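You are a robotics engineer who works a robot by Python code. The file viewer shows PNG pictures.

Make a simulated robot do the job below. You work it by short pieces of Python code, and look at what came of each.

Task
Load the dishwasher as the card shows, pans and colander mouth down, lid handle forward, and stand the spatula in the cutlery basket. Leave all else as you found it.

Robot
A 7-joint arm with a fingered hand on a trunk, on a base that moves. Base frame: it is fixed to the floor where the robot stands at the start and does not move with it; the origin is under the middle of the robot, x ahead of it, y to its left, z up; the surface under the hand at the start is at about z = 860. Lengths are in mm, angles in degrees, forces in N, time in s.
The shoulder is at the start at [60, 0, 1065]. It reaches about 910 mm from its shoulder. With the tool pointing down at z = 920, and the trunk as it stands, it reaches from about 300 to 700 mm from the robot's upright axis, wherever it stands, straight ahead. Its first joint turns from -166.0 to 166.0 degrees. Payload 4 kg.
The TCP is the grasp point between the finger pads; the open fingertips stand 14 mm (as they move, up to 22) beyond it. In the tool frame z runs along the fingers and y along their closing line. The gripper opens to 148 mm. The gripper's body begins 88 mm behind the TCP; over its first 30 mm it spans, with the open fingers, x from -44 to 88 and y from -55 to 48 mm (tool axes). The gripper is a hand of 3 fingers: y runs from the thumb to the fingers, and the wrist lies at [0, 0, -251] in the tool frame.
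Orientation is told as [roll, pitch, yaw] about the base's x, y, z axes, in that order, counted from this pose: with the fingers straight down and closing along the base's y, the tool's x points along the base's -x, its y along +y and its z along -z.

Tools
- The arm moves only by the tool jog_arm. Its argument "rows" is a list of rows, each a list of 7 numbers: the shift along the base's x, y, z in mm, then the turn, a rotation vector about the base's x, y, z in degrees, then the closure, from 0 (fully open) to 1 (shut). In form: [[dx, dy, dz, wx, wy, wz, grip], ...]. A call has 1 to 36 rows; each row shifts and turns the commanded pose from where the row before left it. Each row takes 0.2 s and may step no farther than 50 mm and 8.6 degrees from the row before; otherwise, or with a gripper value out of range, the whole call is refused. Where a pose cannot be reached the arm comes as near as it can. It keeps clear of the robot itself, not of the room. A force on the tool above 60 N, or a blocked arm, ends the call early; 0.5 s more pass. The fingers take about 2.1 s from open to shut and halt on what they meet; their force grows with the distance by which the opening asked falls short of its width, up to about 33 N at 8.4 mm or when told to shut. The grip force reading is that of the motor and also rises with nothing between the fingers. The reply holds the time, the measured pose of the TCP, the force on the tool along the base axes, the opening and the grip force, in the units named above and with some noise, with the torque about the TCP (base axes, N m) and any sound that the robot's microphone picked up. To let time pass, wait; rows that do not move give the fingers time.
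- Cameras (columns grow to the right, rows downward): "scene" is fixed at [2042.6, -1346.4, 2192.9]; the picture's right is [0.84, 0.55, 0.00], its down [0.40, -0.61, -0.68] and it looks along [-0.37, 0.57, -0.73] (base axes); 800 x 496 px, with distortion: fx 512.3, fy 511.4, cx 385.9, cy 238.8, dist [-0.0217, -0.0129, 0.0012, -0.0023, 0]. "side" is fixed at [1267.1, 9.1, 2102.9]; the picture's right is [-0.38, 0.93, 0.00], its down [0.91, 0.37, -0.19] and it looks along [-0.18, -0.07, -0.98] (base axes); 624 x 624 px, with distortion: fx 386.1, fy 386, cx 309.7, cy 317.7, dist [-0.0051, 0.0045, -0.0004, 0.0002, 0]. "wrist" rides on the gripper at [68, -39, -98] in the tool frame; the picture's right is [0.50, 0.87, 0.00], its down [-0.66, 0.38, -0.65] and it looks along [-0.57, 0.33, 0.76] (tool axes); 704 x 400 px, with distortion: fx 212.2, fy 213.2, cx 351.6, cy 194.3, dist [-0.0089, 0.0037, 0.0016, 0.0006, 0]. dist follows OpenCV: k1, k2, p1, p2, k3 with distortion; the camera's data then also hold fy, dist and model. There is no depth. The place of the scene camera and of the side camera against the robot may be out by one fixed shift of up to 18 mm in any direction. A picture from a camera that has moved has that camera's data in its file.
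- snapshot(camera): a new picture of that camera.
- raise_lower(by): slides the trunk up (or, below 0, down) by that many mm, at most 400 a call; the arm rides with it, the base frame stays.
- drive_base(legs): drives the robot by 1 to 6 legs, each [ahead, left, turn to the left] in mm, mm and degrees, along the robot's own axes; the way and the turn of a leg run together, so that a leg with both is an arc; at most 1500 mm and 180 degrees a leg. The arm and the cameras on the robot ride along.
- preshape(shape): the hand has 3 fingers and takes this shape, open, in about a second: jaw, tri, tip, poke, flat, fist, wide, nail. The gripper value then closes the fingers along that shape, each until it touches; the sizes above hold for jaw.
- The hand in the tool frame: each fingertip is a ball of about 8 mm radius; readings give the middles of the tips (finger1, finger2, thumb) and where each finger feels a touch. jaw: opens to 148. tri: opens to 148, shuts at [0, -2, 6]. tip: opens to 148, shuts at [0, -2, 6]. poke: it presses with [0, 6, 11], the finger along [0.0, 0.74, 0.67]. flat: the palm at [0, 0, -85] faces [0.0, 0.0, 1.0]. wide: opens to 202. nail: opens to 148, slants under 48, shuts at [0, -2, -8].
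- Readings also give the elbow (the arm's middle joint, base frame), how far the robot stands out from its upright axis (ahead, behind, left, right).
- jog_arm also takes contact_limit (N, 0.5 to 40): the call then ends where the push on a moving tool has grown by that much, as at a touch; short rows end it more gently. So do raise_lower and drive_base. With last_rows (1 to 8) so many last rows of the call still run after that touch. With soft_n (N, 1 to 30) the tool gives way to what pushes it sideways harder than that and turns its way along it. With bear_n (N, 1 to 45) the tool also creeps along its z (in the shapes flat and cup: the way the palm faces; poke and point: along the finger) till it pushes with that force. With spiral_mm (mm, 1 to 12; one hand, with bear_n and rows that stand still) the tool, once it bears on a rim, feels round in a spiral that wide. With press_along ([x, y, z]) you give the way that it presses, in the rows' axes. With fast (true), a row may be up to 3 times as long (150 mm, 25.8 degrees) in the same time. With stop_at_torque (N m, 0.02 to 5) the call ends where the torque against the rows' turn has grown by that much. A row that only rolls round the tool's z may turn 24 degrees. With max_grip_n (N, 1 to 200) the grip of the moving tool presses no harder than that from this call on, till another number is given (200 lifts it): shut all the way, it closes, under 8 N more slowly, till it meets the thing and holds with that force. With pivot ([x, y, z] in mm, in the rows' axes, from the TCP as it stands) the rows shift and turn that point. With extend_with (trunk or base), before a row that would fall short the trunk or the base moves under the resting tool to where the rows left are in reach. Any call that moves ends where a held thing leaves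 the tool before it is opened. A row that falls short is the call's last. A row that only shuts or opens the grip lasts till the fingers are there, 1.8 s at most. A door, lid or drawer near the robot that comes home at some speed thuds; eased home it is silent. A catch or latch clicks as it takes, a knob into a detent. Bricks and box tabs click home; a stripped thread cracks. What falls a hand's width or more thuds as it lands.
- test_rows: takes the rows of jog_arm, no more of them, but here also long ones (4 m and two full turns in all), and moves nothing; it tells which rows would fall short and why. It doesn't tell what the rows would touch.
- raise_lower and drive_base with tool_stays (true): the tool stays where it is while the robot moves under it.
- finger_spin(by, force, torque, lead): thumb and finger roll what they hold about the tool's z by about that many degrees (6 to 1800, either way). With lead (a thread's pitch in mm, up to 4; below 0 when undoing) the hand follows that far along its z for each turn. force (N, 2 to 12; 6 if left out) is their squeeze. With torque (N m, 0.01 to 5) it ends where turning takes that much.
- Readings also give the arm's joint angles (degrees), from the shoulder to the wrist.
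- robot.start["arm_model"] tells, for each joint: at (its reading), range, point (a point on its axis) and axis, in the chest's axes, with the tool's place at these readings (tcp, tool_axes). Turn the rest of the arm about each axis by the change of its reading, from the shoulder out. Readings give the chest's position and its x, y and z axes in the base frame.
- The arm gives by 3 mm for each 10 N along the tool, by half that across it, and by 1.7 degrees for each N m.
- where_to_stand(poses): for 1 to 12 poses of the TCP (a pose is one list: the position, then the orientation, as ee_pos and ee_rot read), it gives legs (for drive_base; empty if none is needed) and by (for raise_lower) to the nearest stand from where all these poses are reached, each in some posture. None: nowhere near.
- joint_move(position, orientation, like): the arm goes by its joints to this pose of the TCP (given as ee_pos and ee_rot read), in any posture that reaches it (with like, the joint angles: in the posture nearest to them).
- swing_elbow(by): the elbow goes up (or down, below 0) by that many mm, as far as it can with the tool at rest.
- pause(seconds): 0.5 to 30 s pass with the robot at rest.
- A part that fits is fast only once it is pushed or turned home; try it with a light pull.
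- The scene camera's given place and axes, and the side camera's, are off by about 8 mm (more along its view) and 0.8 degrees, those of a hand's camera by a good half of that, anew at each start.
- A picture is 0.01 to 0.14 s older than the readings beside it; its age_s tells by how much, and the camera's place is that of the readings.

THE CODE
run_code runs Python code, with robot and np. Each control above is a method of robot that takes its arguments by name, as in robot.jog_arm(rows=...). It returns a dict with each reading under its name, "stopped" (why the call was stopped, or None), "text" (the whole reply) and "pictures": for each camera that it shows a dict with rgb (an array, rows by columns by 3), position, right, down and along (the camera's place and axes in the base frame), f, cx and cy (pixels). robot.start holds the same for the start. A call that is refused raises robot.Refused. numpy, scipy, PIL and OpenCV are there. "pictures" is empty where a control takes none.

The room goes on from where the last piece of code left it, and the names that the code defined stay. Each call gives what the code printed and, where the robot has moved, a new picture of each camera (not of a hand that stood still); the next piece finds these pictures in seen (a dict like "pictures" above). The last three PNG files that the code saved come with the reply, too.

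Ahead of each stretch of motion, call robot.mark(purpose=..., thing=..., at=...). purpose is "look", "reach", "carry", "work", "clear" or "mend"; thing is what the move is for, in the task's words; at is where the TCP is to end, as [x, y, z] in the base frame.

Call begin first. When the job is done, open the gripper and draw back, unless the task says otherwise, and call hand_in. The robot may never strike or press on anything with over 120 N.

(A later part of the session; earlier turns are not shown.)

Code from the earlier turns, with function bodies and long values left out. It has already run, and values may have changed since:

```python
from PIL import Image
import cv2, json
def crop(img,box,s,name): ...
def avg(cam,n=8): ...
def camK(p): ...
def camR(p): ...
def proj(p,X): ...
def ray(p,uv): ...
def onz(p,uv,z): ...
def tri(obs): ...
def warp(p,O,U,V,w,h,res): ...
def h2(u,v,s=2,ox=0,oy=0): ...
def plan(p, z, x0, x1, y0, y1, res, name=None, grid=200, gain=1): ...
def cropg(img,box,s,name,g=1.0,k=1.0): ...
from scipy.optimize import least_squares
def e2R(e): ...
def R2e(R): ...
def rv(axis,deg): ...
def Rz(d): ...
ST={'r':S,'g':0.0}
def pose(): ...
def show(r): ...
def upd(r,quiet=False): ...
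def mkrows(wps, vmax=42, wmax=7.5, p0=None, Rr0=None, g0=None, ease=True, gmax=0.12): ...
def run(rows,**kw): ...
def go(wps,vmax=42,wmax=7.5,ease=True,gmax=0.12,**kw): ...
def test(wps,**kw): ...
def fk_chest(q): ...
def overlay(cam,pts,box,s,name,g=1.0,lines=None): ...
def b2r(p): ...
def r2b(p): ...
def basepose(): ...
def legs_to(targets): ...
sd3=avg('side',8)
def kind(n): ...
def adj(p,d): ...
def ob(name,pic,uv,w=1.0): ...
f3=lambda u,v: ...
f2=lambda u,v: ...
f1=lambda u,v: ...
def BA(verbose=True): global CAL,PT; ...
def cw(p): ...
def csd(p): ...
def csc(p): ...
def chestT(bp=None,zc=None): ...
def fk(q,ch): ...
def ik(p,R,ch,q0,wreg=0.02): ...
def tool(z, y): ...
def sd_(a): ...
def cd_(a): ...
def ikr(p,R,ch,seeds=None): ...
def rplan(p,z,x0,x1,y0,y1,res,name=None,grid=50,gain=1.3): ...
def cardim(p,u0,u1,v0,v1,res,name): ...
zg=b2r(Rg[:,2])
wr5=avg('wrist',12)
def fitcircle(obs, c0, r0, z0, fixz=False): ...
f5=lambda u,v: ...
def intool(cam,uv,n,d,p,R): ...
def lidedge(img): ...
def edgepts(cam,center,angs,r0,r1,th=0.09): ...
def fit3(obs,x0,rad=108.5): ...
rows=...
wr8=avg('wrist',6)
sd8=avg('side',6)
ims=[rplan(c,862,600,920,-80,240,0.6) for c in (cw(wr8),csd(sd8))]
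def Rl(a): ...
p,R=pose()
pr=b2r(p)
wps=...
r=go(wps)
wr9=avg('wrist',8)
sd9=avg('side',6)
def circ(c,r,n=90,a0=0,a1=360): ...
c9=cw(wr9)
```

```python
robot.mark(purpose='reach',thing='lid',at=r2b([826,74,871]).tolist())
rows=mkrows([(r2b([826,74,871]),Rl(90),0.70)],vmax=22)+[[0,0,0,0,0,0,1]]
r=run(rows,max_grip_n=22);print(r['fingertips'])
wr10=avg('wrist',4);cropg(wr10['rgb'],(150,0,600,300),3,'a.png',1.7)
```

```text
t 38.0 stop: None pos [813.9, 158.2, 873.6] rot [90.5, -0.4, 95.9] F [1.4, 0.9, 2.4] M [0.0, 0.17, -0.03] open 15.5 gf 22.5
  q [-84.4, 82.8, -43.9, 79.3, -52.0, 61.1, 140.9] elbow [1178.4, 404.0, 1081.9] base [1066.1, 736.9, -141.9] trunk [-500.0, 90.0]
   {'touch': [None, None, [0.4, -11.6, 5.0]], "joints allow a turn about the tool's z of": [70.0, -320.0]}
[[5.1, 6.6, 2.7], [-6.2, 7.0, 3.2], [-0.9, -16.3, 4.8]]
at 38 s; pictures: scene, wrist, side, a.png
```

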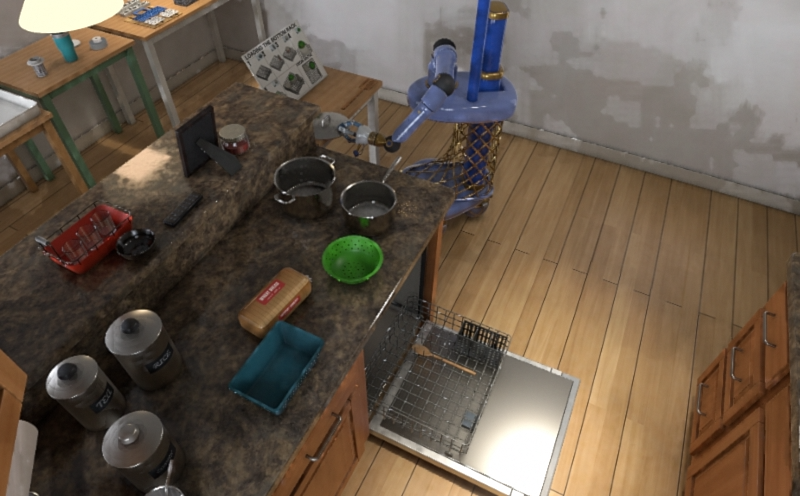

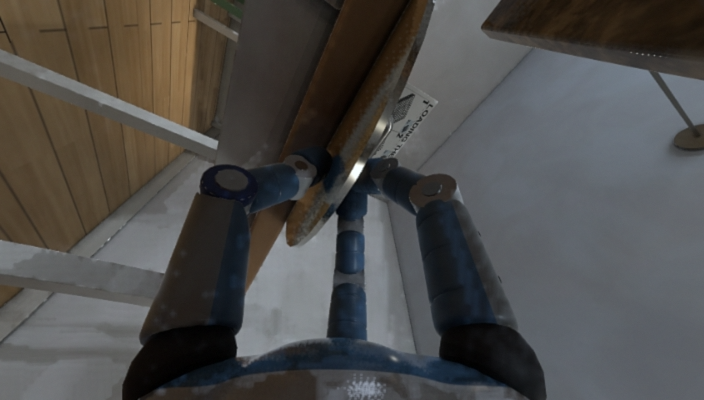

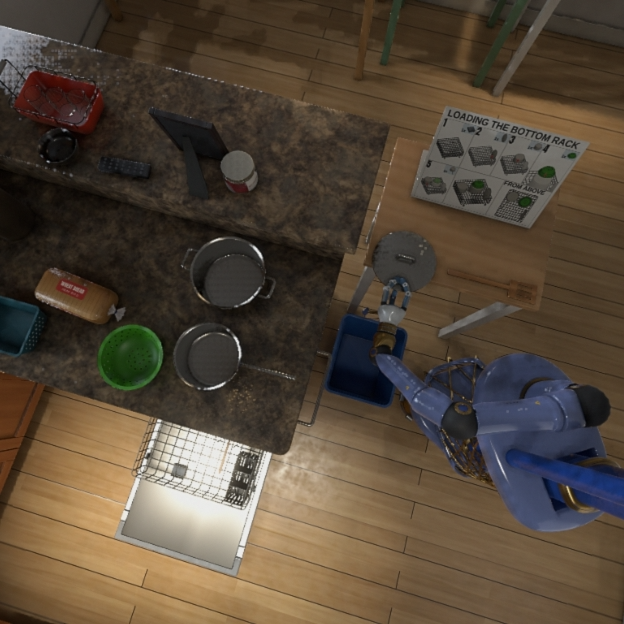

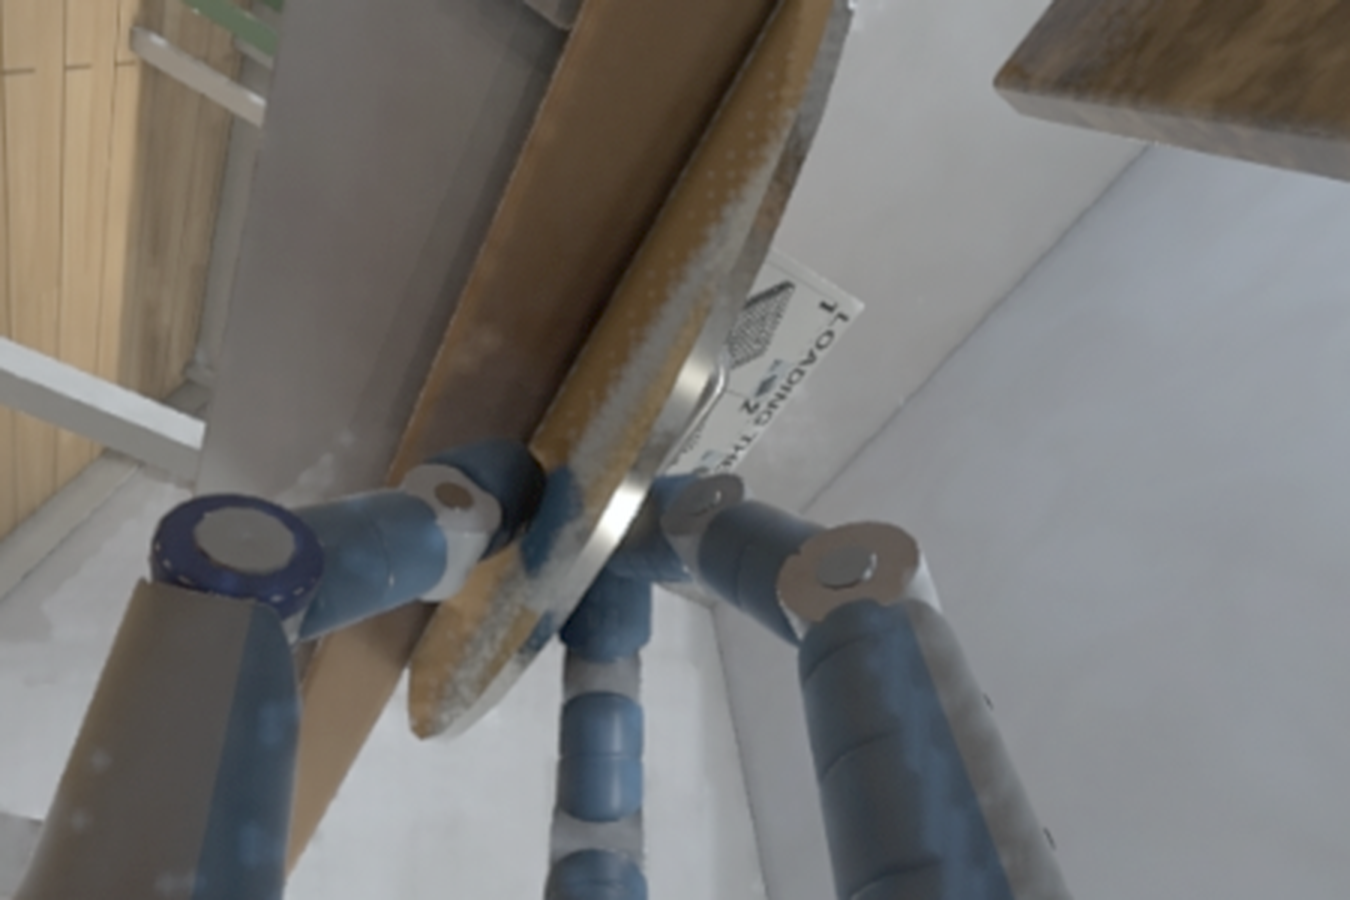

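```python
def Rly(a,yaw): return Rz(yaw)@Rl(a)
wps=[(r2b([826,76,925]),Rl(78),1),(r2b([822,100,1020]),Rl(45),1),(r2b([815,200,1105]),Rly(12,20),1),(r2b([808,310,1130]),Rly(0,70),1),(r2b([800,411,1130]),Rly(0,122),1)]
test(wps)
robot.mark(purpose='carry',thing='lid',at=r2b([800,411,1130]).tolist())
r=go(wps);print(r['fingertips'])
```

```text
26 rows
every row is in reach
fingertips at the last pose, as now bent (base frame): [[760.0, 491.0, 1125.0], [752.0, 484.0, 1125.0], [742.0, 507.0, 1123.0]]
t 43.7 stop: None pos [752.9, 493.2, 1126.0] rot [0.0, 0.4, -141.9] F [-0.3, 0.1, -2.6] M [-0.04, -0.05, -0.03] open 16.5 gf 22.4
  q [-21.7, -3.6, -20.4, 104.4, -1.3, 79.4, -88.5] elbow [999.9, 697.6, 1402.3] base [1066.1, 736.9, -141.9] trunk [-500.0, 90.0]
   {'touch': [None, None, [-0.3, -12.0, 4.9]], "joints allow a turn about the tool's z of": [260.0, -80.0]}
[[4.0, 7.0, 2.6], [-6.2, 7.0, 3.2], [-0.2, -15.7, 4.8]]
at 44 s; pictures: scene, wrist, side
```

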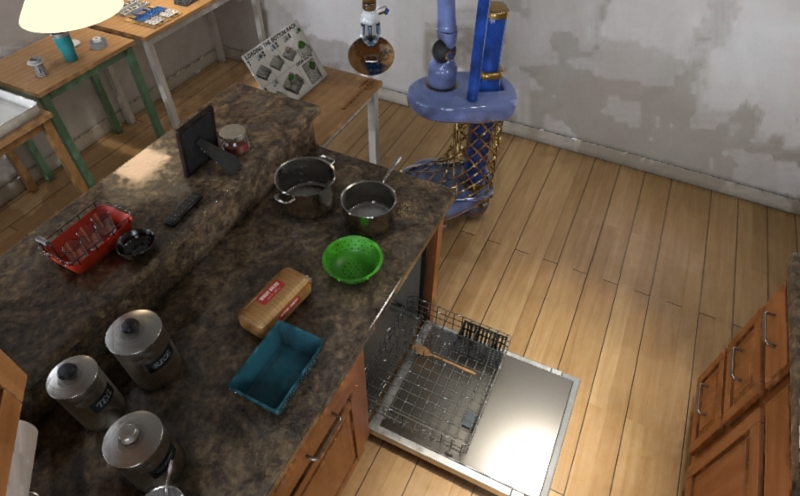

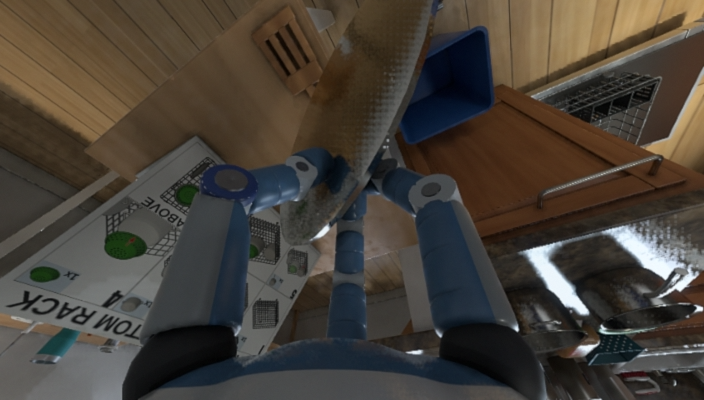

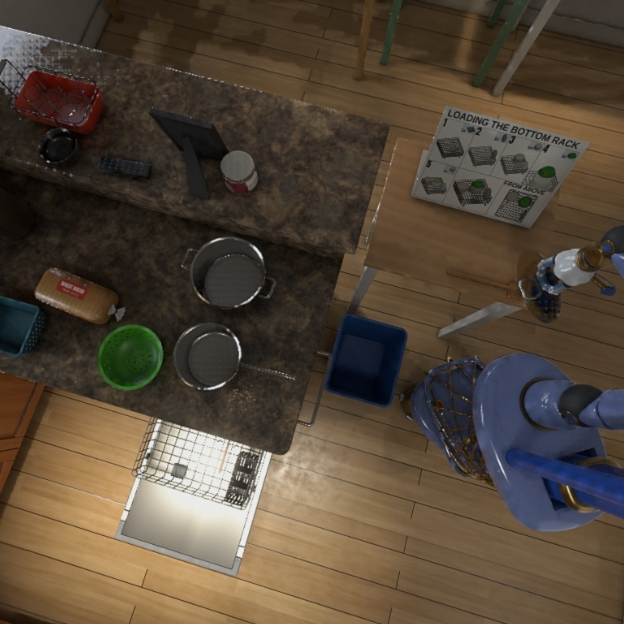

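```python
wr11=avg('wrist',8);sd11=avg('side',8);sc11=avg('scene',8);r11=ST['r']
bp=basepose()
def rel(P): return (Rz(-bp[2])@(b2r(P)-[bp[0],bp[1],0])).round()
fb=lambda u,v:h2(u,v,5,380,330)
for nm,uv,z in [('wheel out',fb(100,340),50),('wheel a',fb(180,262),50),('wheel b',fb(145,438),50),('body',fb(155,345),130)]:
    print(nm,rel(onz(csd(sd3),uv,z)))
X,e=tri([(csd(sd3),fb(482,132)),(cw(wr5),h2(188,272))]);print('nose',rel(X),e)
print('nose w5',[rel(onz(cw(wr5),h2(198,290),z)) for z in (50,130,300)])
cropg(sc11['rgb'],(335,0,545,235),5,'a.png',1.4)
a=rplan(csd(sd11),160,1400,2200,-880,-100,1.2,None,100,0.9);b=rplan(csc(sc11),160,1400,2200,-880,-100,1.2,None,100,1.2)
Image.fromarray(np.hstack([a,b])).save('b.png')
a=rplan(csd(sd11),310,1250,1900,-860,-160,1,None,100,0.9);b=rplan(csc(sc11),310,1250,1900,-860,-160,1,None,100,1.4)
Image.fromarray(np.hstack([a,b])).save('c.png')
```

```text
wheel out [137. 247.  50.]
wheel a [190. 140.  50.]
wheel b [ 30. 234.  50.]
body [123. 212. 130.]
nose [ 236. -134.  244.] [3.9, 3.9]
nose w5 [array([ 121., -295.,   50.]), array([ 163., -243.,  130.]), array([ 254., -132.,  300.])]
at 44 s; pictures: a.png, b.png, c.png
```

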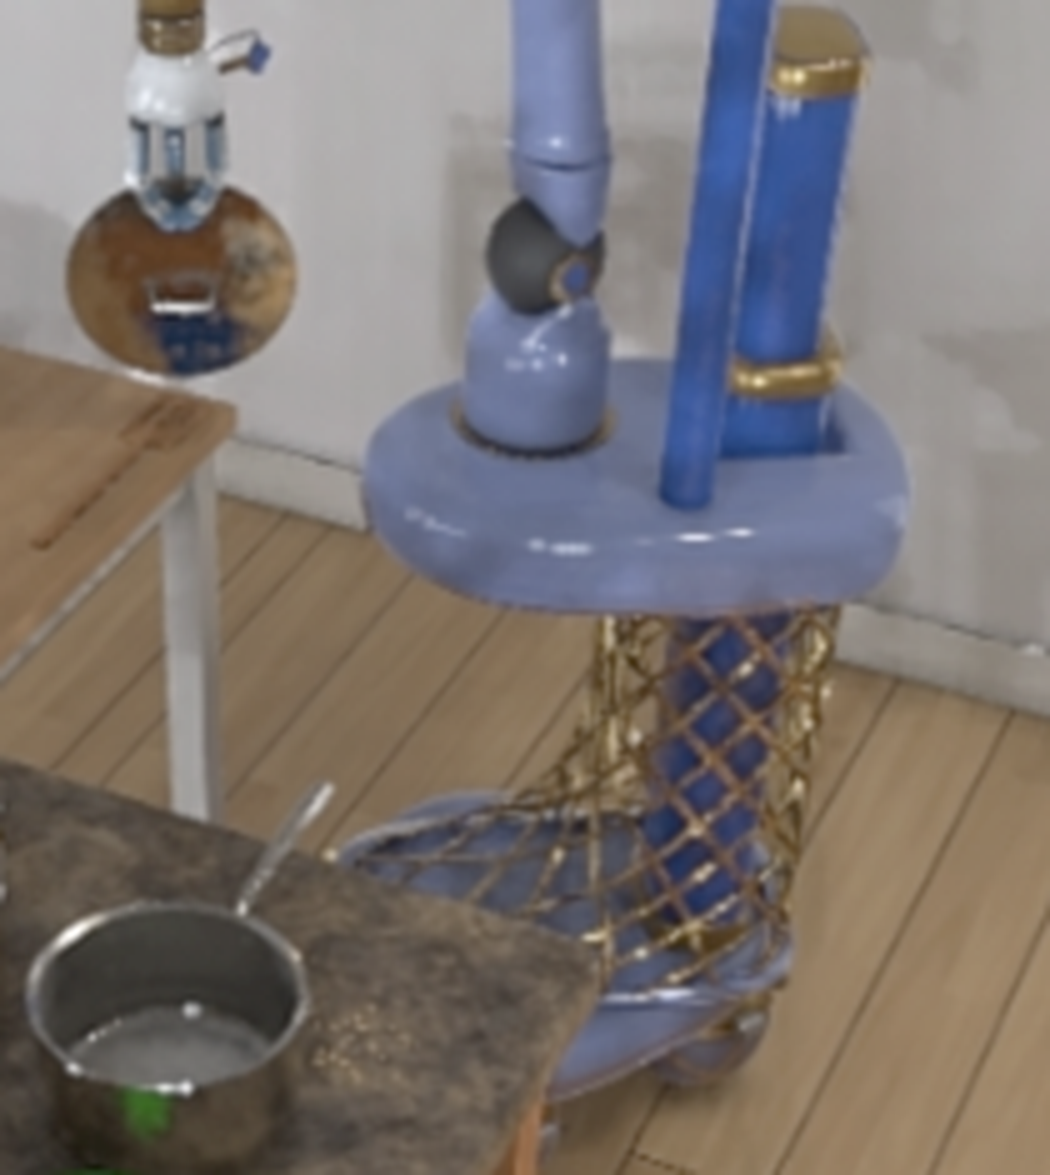

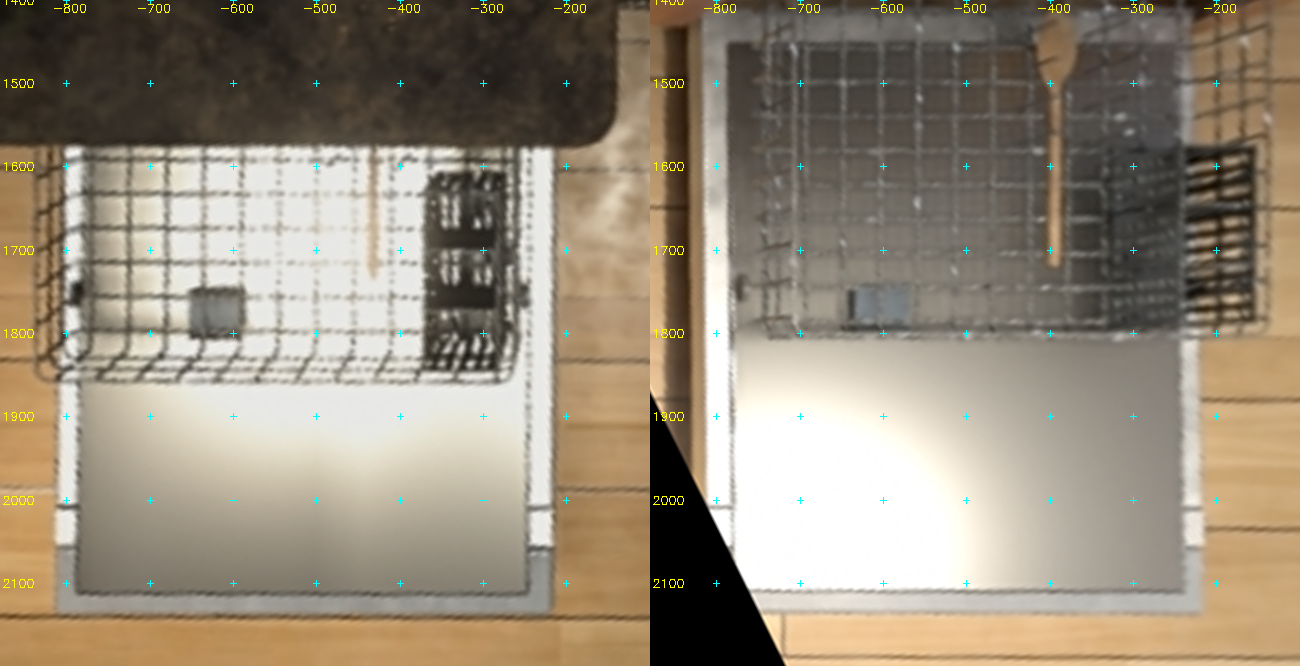

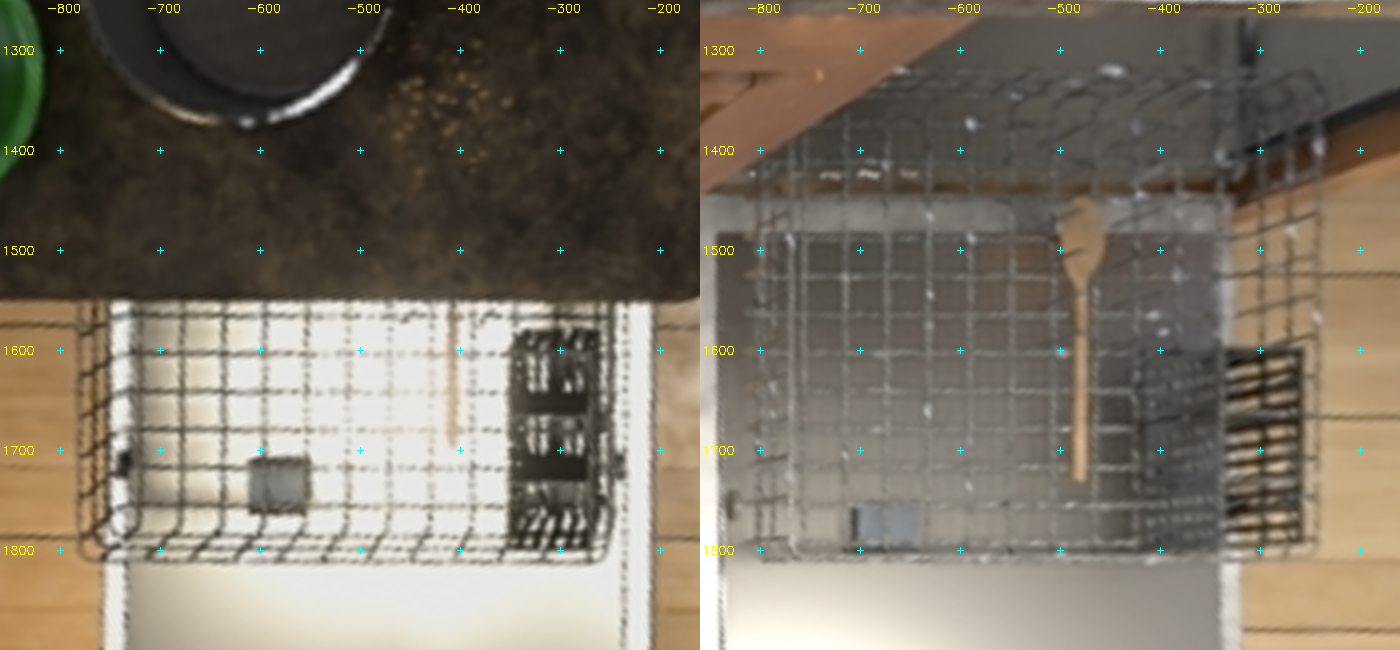

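```python
L=legs_to([[1600,620,-115],[1760,58,-90]]);print(L)
robot.mark(purpose='carry',thing='lid',at=r2b([1760,-342,1126]).tolist())
r=upd(robot.drive_base(legs=L)); print(basepose(), r['stands out'],r['fingertips'])
wr12=avg('wrist',8);sd12=avg('side',4);sc12=avg('scene',4);r12=r
cropg(wr12['rgb'],(0,0,704,400),2,'a.png',1.6)
```

```text
[[np.float64(-308.2), np.float64(354.1), np.float64(33.08)], [np.float64(518.1), np.float64(280.1), np.float64(25.0)]]
t 57.2 stop: stopped in leg 2: the robot was blocked (base on something outside, ahead, 0.15 m up); the commanded pose is now the measured one pos [1778.1, -147.0, 1126.3] rot [-0.1, 0.6, -84.8] F [-0.7, -0.2, -2.6] M [0.03, -0.04, 0.0] open 16.5 gf 21.4
  q [-21.7, -3.6, -20.3, 104.4, -1.3, 79.5, -88.4] elbow [1738.7, 175.7, 1403.1] base [1737.9, 251.6, -84.7] trunk [-500.0, 90.0]
   {'touch': [None, None, [0.4, -12.0, 4.9]], 'stops so far': 1, 'stopped in leg 2': 'the robot was blocked (base on something outside, ahead, 0.15 m up); the commanded pose is now the measured one'}
[1756.5530258    67.25866155  -90.81905831] [452.0, 324.0, 315.0, 316.0] [[4.0, 7.0, 2.6], [-6.2, 7.0, 3.2], [-0.2, -15.7, 4.8]]
at 57 s; pictures: scene, wrist, side, a.png
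```

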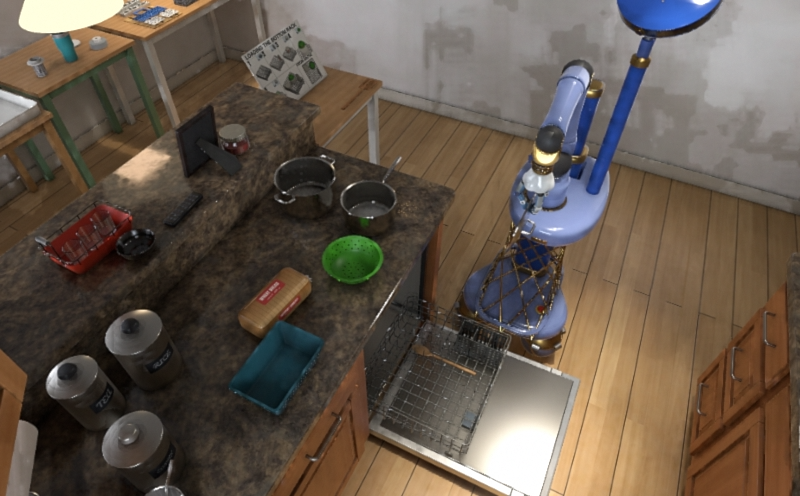

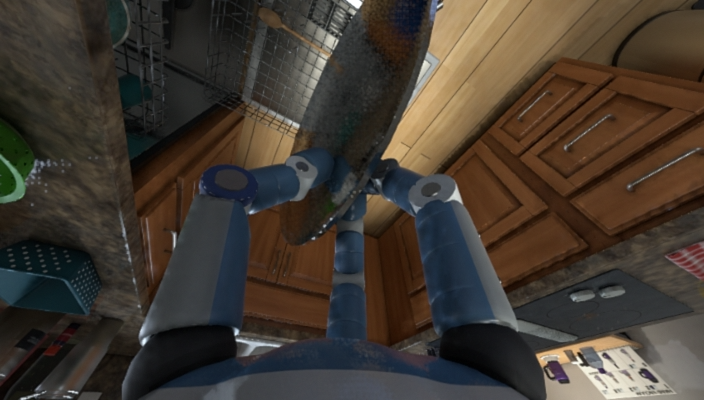

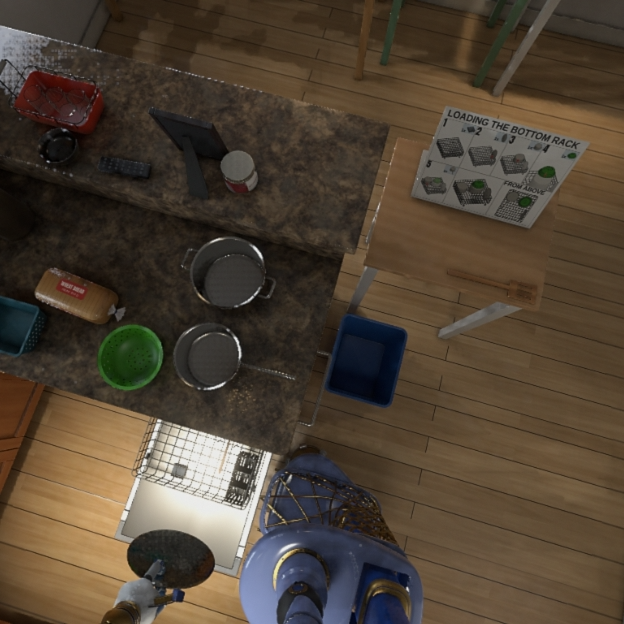

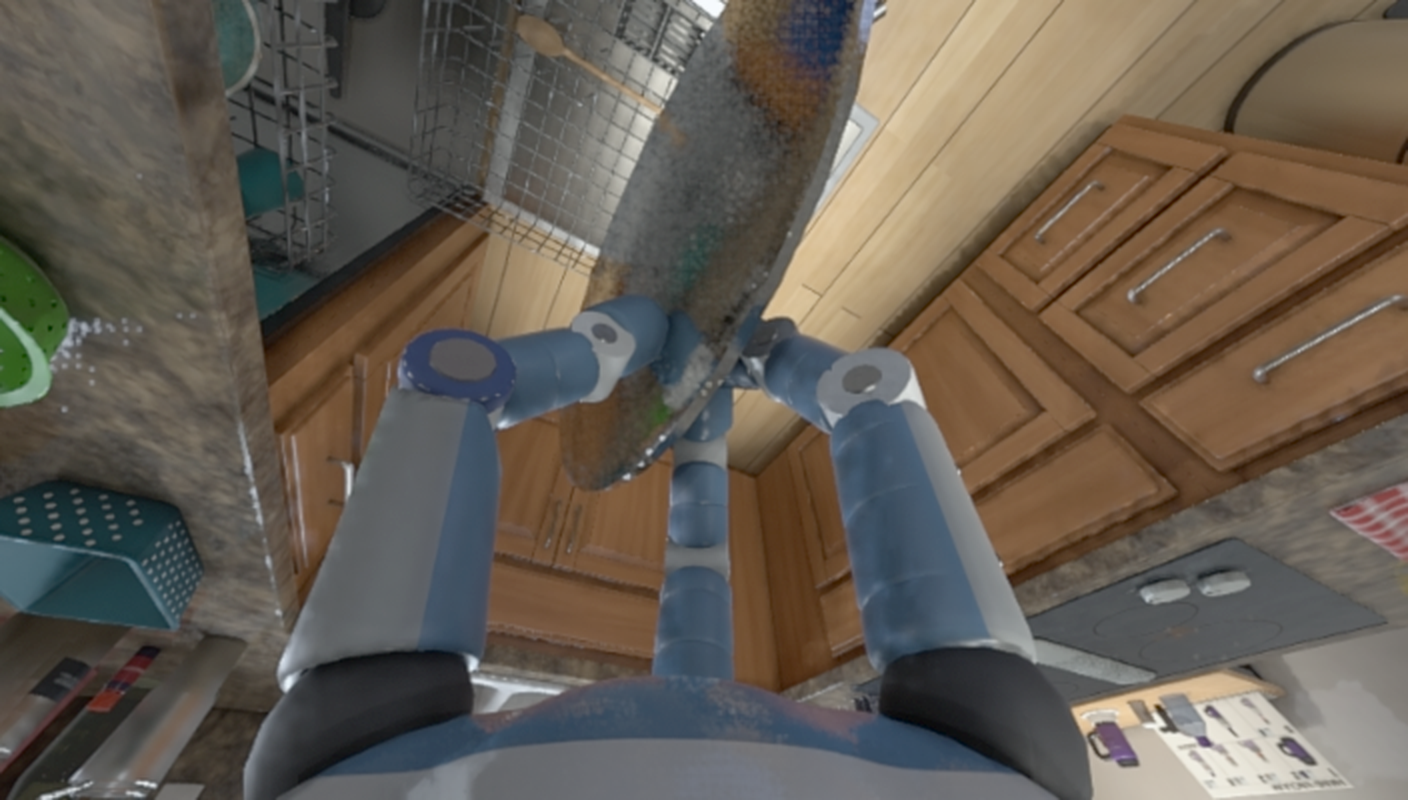

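```python
c12=cw(wr12)
def onplane(cam,uv,ax,val):
    v=b2r(ray(cam,uv));o=b2r(cam['position']);return (o+v*(val-o[ax])/v[ax]).round(0)
cropg(wr12['rgb'],(80,0,360,190),5,'a.png',2.0)
a=rplan(csd(sd12),310,1250,1900,-860,-160,1,None,100,0.9);b=rplan(csc(sc12),310,1250,1900,-860,-160,1,None,100,1.4)
Image.fromarray(np.hstack([a,b])).save('b.png')
rplan(c12,200,1000,1900,-950,-160,0.8,'c.png',100,1.9);print(b2r(c12['position']))
```

```text
[1717.12766626 -263.75531132 1225.12211956]
at 57 s; pictures: a.png, b.png, c.png
```

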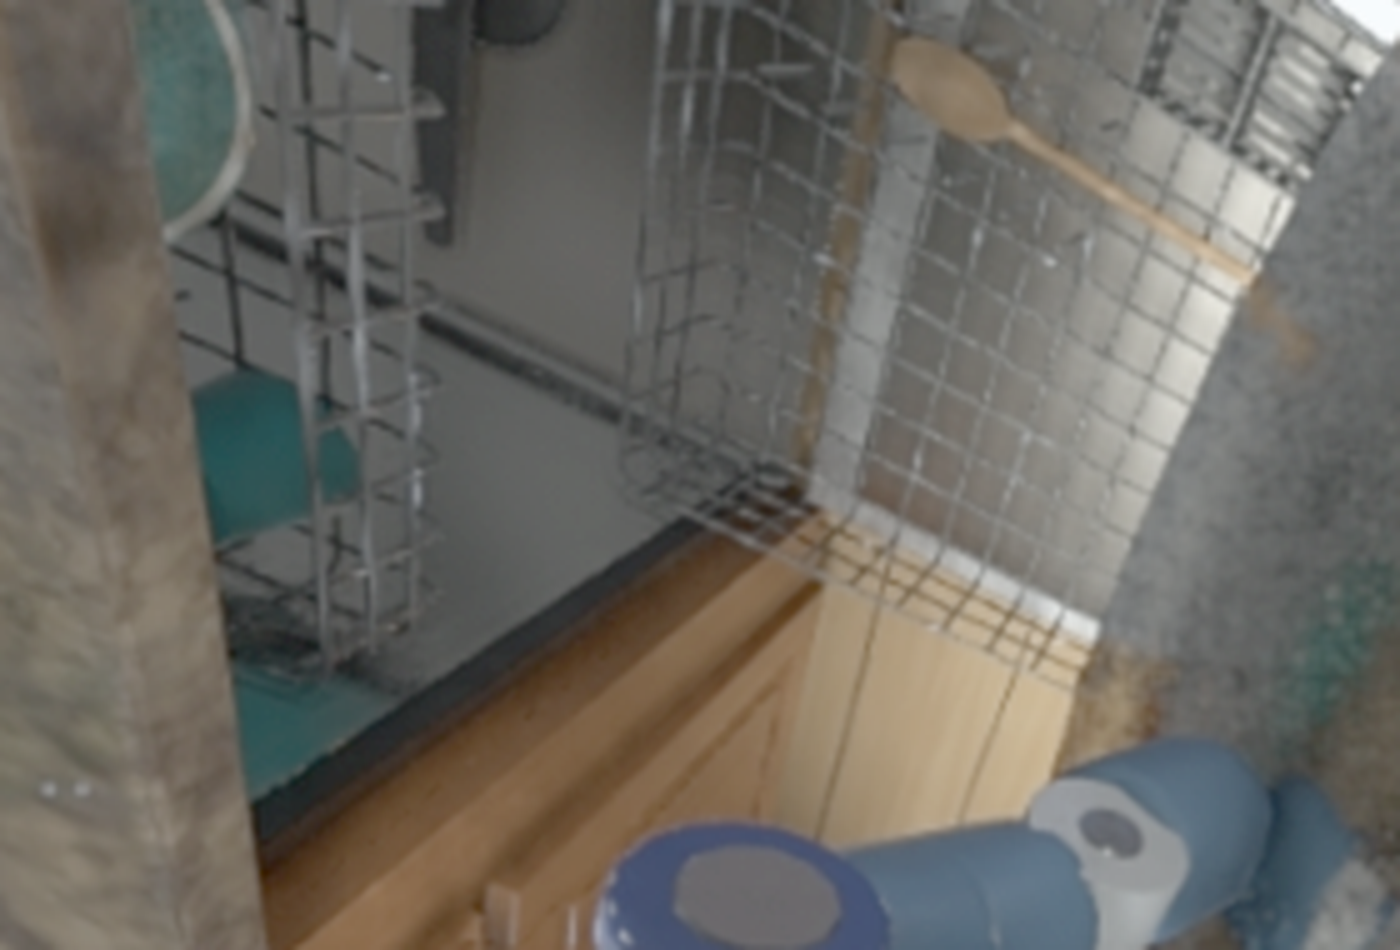

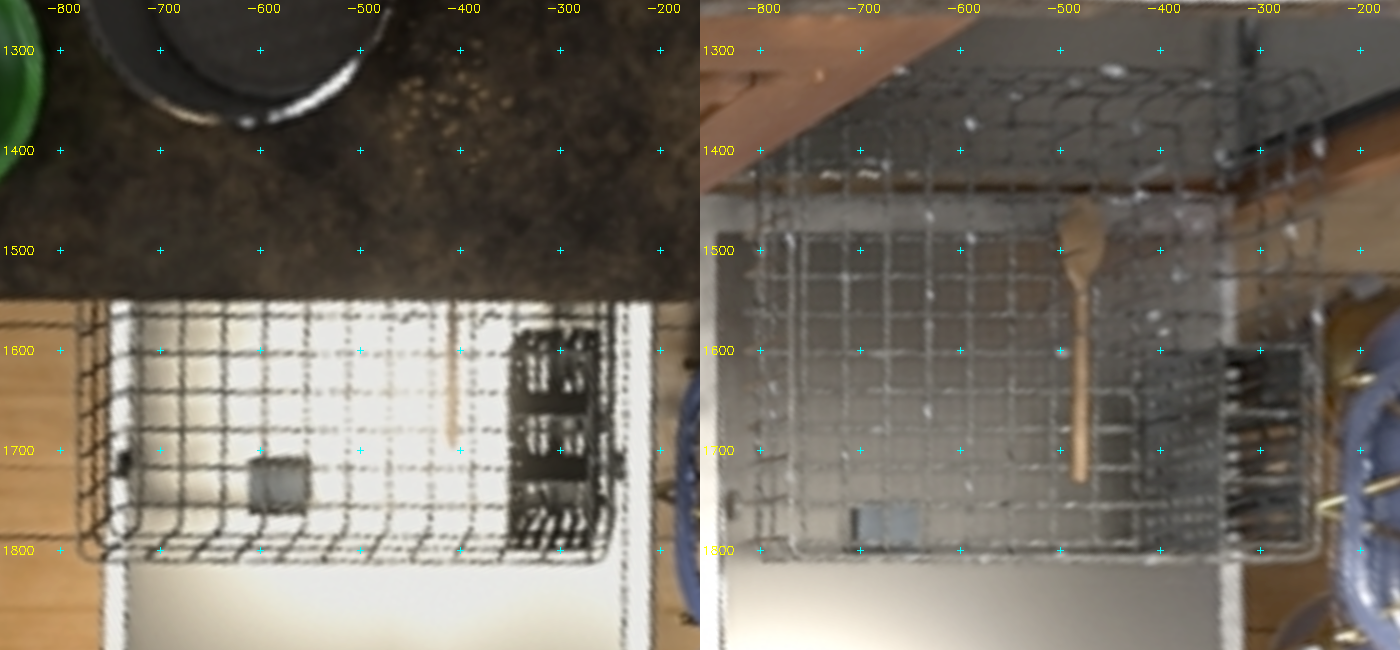

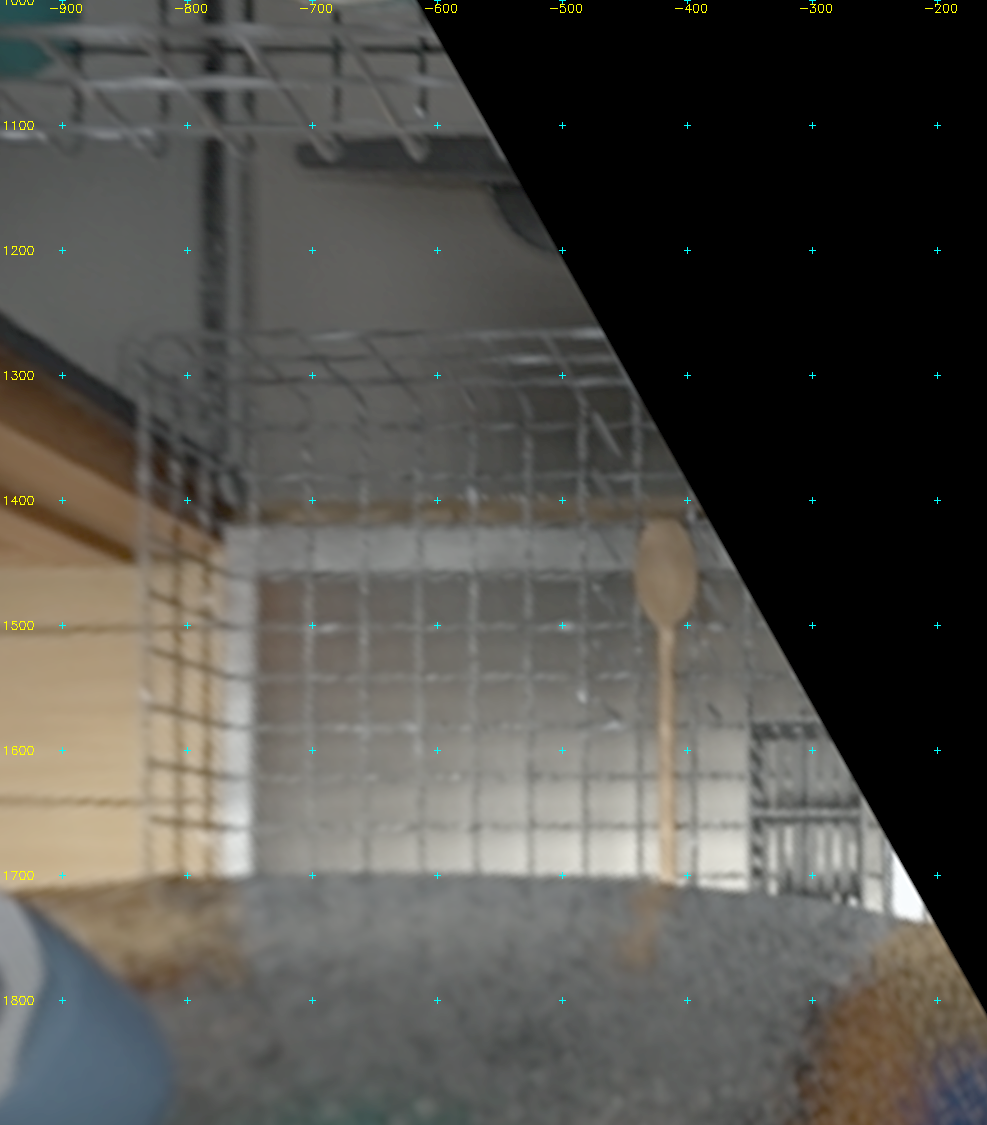

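```python
f12=lambda u,v:h2(u,v,5,80,0)
for nm,uv in {'up top corner':f12(322,680),'up mid':f12(372,655),'up low':f12(412,628),'low rack top corner':f12(622,480)}.items():
    print(nm,[onplane(c12,uv,1,Y) for Y in (-750,-770)])
# pitch of upper front wires
for X in (1330,1350,1370,1390):
    print(X,[onplane(c12,f12(*uv),0,X)[1:].tolist() for uv in [(283,115),(292,237),(302,335),(310,425)]],[onplane(c12,f12(*uv),0,X)[1:].tolist() for uv in [(440,105),(442,210),(440,298),(438,378)]])
print('counter edge',[onplane(c12,uv,2,912) for uv in (f12(10,10),f12(190,900))],[onplane(c12,uv,0,1455) for uv in (f12(130,10),f12(262,900))])
print('tub left edge',[onplane(c12,uv,1,-790) for uv in (f12(258,810),f12(690,520))],[onplane(c12,uv,1,-812) for uv in (f12(262,860),f12(720,530))])
# lid pose in tool
def fitlid(obs,x0,r,rad=108.5):
    p,R=np.array(r['ee_pos']),e2R(r['ee_rot'])
    def f(x):
        n=np.array([x[3],1.,x[4]]);n/=np.linalg.norm(n);o=[]
        a=np.cross(n,[0,0,1]);a/=np.linalg.norm(a);b=np.cross(n,a);t=np.linspace(0,2*np.pi,1440)
        Cc=p+(x[:3]+rad*(np.outer(np.cos(t),a)+np.outer(np.sin(t),b)))@R.T
        for cam,uvs,w in obs:
            U=proj(cam,Cc);U=U[np.isfinite(U).all(1)]
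            for uv in uvs:
                i=np.argmin(np.linalg.norm(U-uv,axis=1));j=min(i+1,len(U)-1);k=max(i-1,0);d=U[j]-U[k];d/=np.linalg.norm(d);e=uv-U[i];o.append(w*(e[0]*d[1]-e[1]*d[0]))
        return np.array(o)
    s=least_squares(f,x0,loss='soft_l1',diff_step=1e-3,x_scale=[1,1,1,.01,.01]);return s.x,s.fun.round(1)
cropg(wr12['rgb'],(260,0,460,260),4,'a.png',1.8)
cropg(sd12['rgb'],(100,510,230,624),8,'b.png',1.5)
cropg(sc12['rgb'],(490,150,590,260),8,'c.png',1.3)
```

```text
up top corner [array([1353., -750.,  690.]), array([1338., -770.,  668.])]
up mid [array([1355., -750.,  655.]), array([1341., -770.,  632.])]
up low [array([1354., -750.,  619.]), array([1339., -770.,  595.])]
low rack top corner [array([1337., -750.,  352.]), array([1322., -770.,  316.])]
1330 [[-494.0, 653.0], [-543.0, 654.0], [-586.0, 652.0], [-631.0, 651.0]] [[-492.0, 554.0], [-540.0, 553.0], [-585.0, 554.0], [-628.0, 556.0]]
1350 [[-483.0, 683.0], [-528.0, 683.0], [-570.0, 682.0], [-612.0, 681.0]] [[-480.0, 589.0], [-526.0, 588.0], [-568.0, 589.0], [-609.0, 590.0]]
1370 [[-471.0, 713.0], [-514.0, 713.0], [-553.0, 711.0], [-593.0, 710.0]] [[-469.0, 624.0], [-512.0, 622.0], [-551.0, 624.0], [-590.0, 625.0]]
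1390 [[-459.0, 742.0], [-499.0, 742.0], [-536.0, 741.0], [-574.0, 740.0]] [[-457.0, 658.0], [-498.0, 657.0], [-535.0, 658.0], [-572.0, 660.0]]
counter edge [array([1456., -398.,  912.]), array([1457., -672.,  912.])] [array([1455., -397.,  882.]), array([1455., -701.,  879.])]
tub left edge [array([1365., -790.,  755.]), array([1365., -790.,  292.])] [array([1372., -812.,  767.]), array([1372., -812.,  247.])]
at 57 s; pictures: a.png, b.png, c.png
```

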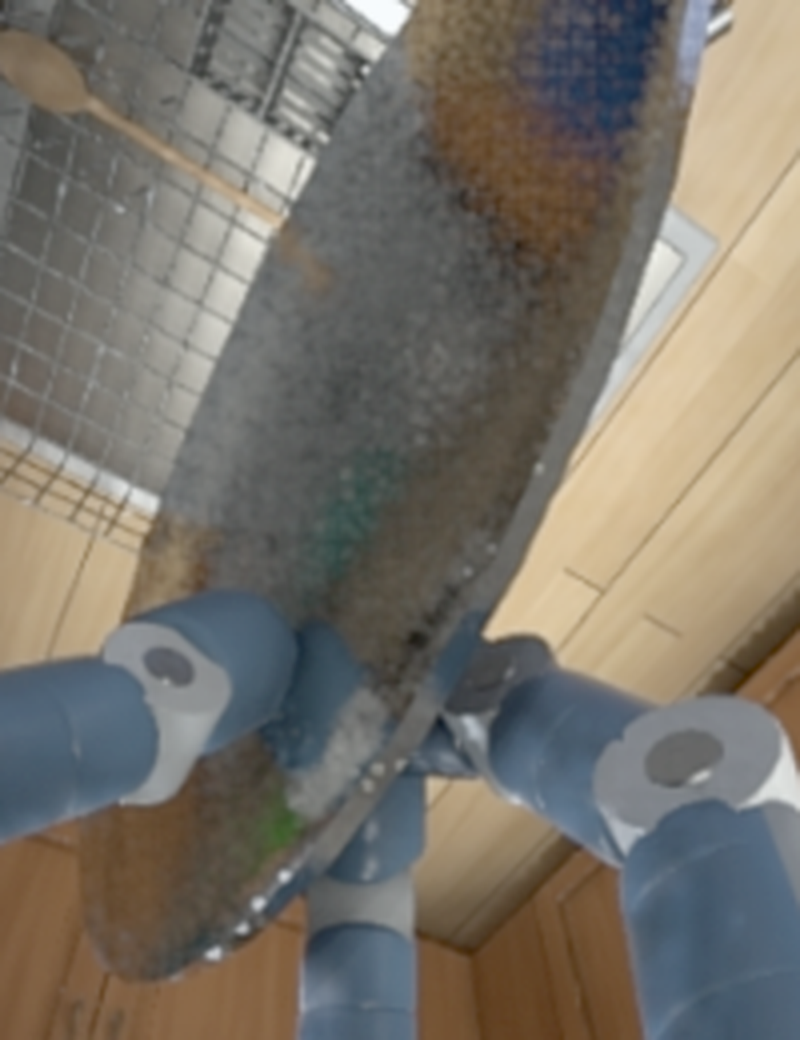

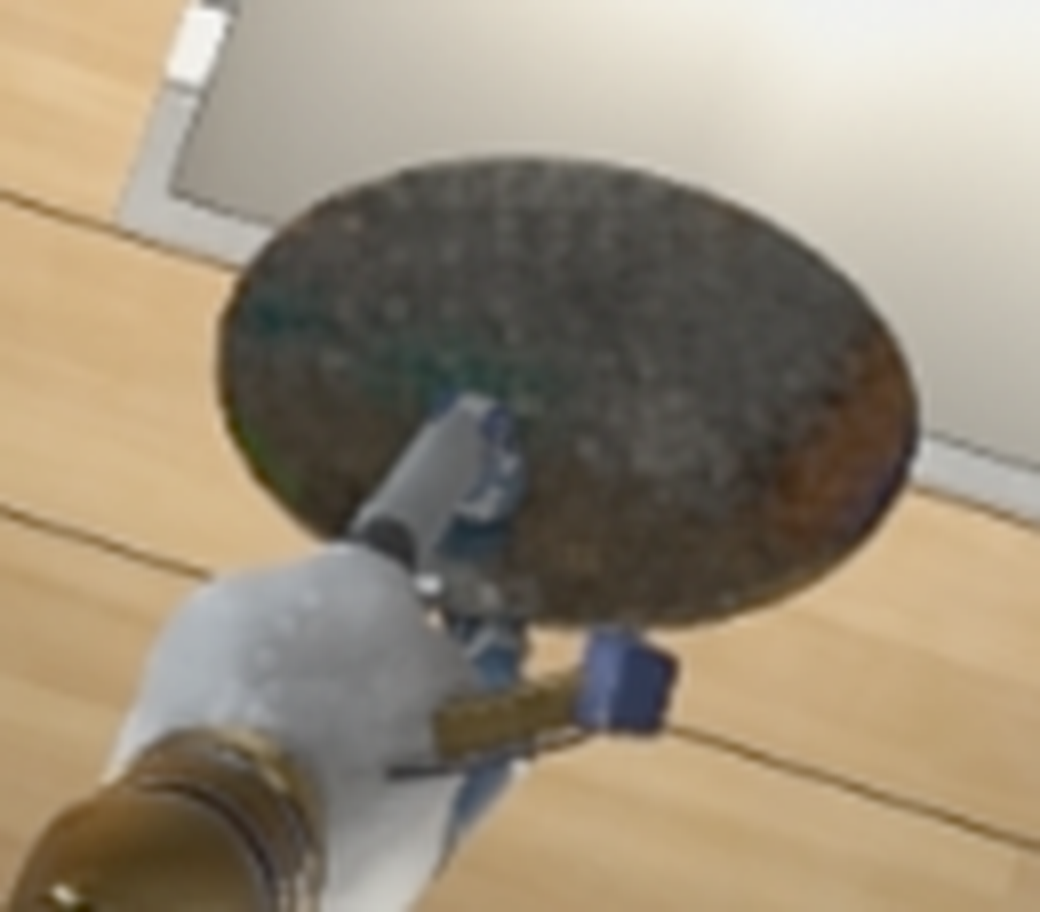

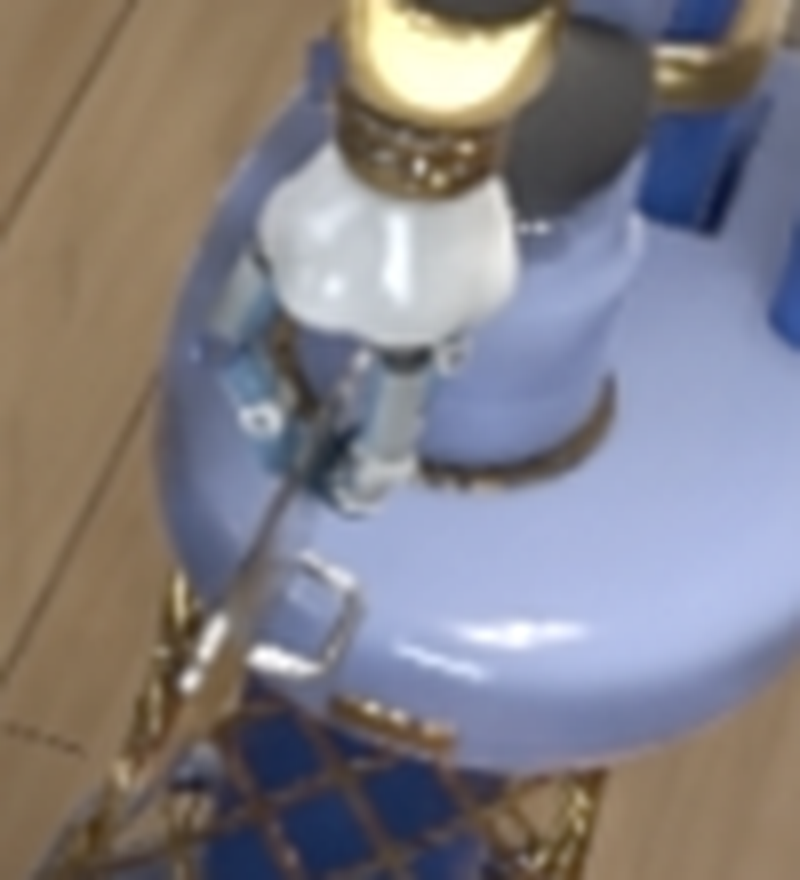

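```python
g=lambda u,v:h2(u,v,4,260,0); gs=lambda u,v:h2(u,v,8,100,510)
ow=[g(*q) for q in [(405,35),(330,135),(262,270),(195,420),(145,545),(80,860),(95,945),(140,980),(230,945),(330,865),(520,560),(590,400),(660,210),(703,50)]]
os_=[gs(*q) for q in [(218,370),(260,255),(400,175),(530,156),(700,195),(860,310),(920,425),(870,540),(740,615),(290,510)]]
x,e=fitlid([(c12,ow,1),(csd(sd12),os_,.5)],[0,-10,80,0,0.1],r12);print(x.round(3),e,'tilt',np.degrees(np.arctan(x[3:])))
x,e=fitlid([(c12,ow,1)],[0,-10,80,0,0.1],r12);print(x.round(3),e,'tilt',np.degrees(np.arctan(x[3:])))
LID=x
sc12=avg('scene',30);wr12=avg('wrist',30);c12=cw(wr12)
def enh(img,box,s,name,sig=3,k=2.5):
    a=img[box[1]:box[3],box[0]:box[2]].astype(np.float32);a=cv2.resize(a,None,fx=s,fy=s,interpolation=cv2.INTER_LANCZOS4)
    b=cv2.GaussianBlur(a,(0,0),sig*s);o=np.clip((255*(b/255.).clip(0)**.6)+(a-b)*k*(110/(b.mean(2,keepdims=True)+15))**.7,0,255).astype(np.uint8)
    if name: Image.fromarray(o).save(name)
    return o
enh(sc12['rgb'],(375,290,480,385),12,'a.png');enh(wr12['rgb'],(195,0,345,100),9,'b.png');
```

```text
[-7.8100e-01 -2.1300e+01  8.2209e+01 -4.5000e-02  1.6900e-01] [-0.2  1.6  0.1 -0.5  0.1  0.3  0.2 -0.6 -1.   2.1  0.3 -0.8 -0.6  0.8
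  1.6  0.7 -0.5 -0.7 -1.6 -2.5 -1.4 -0.5  0.4  1.6] tilt [-2.56241958  9.58244024]
[-3.0500e-01 -2.1468e+01  8.2123e+01 -4.5000e-02  1.6800e-01] [-0.5  1.4 -0.1 -0.6 -0.   0.2  0.3 -0.3 -0.6  2.4  0.5 -0.7 -0.6  0.5] tilt [-2.57079348  9.56100023]
at 57 s; pictures: a.png, b.png
```

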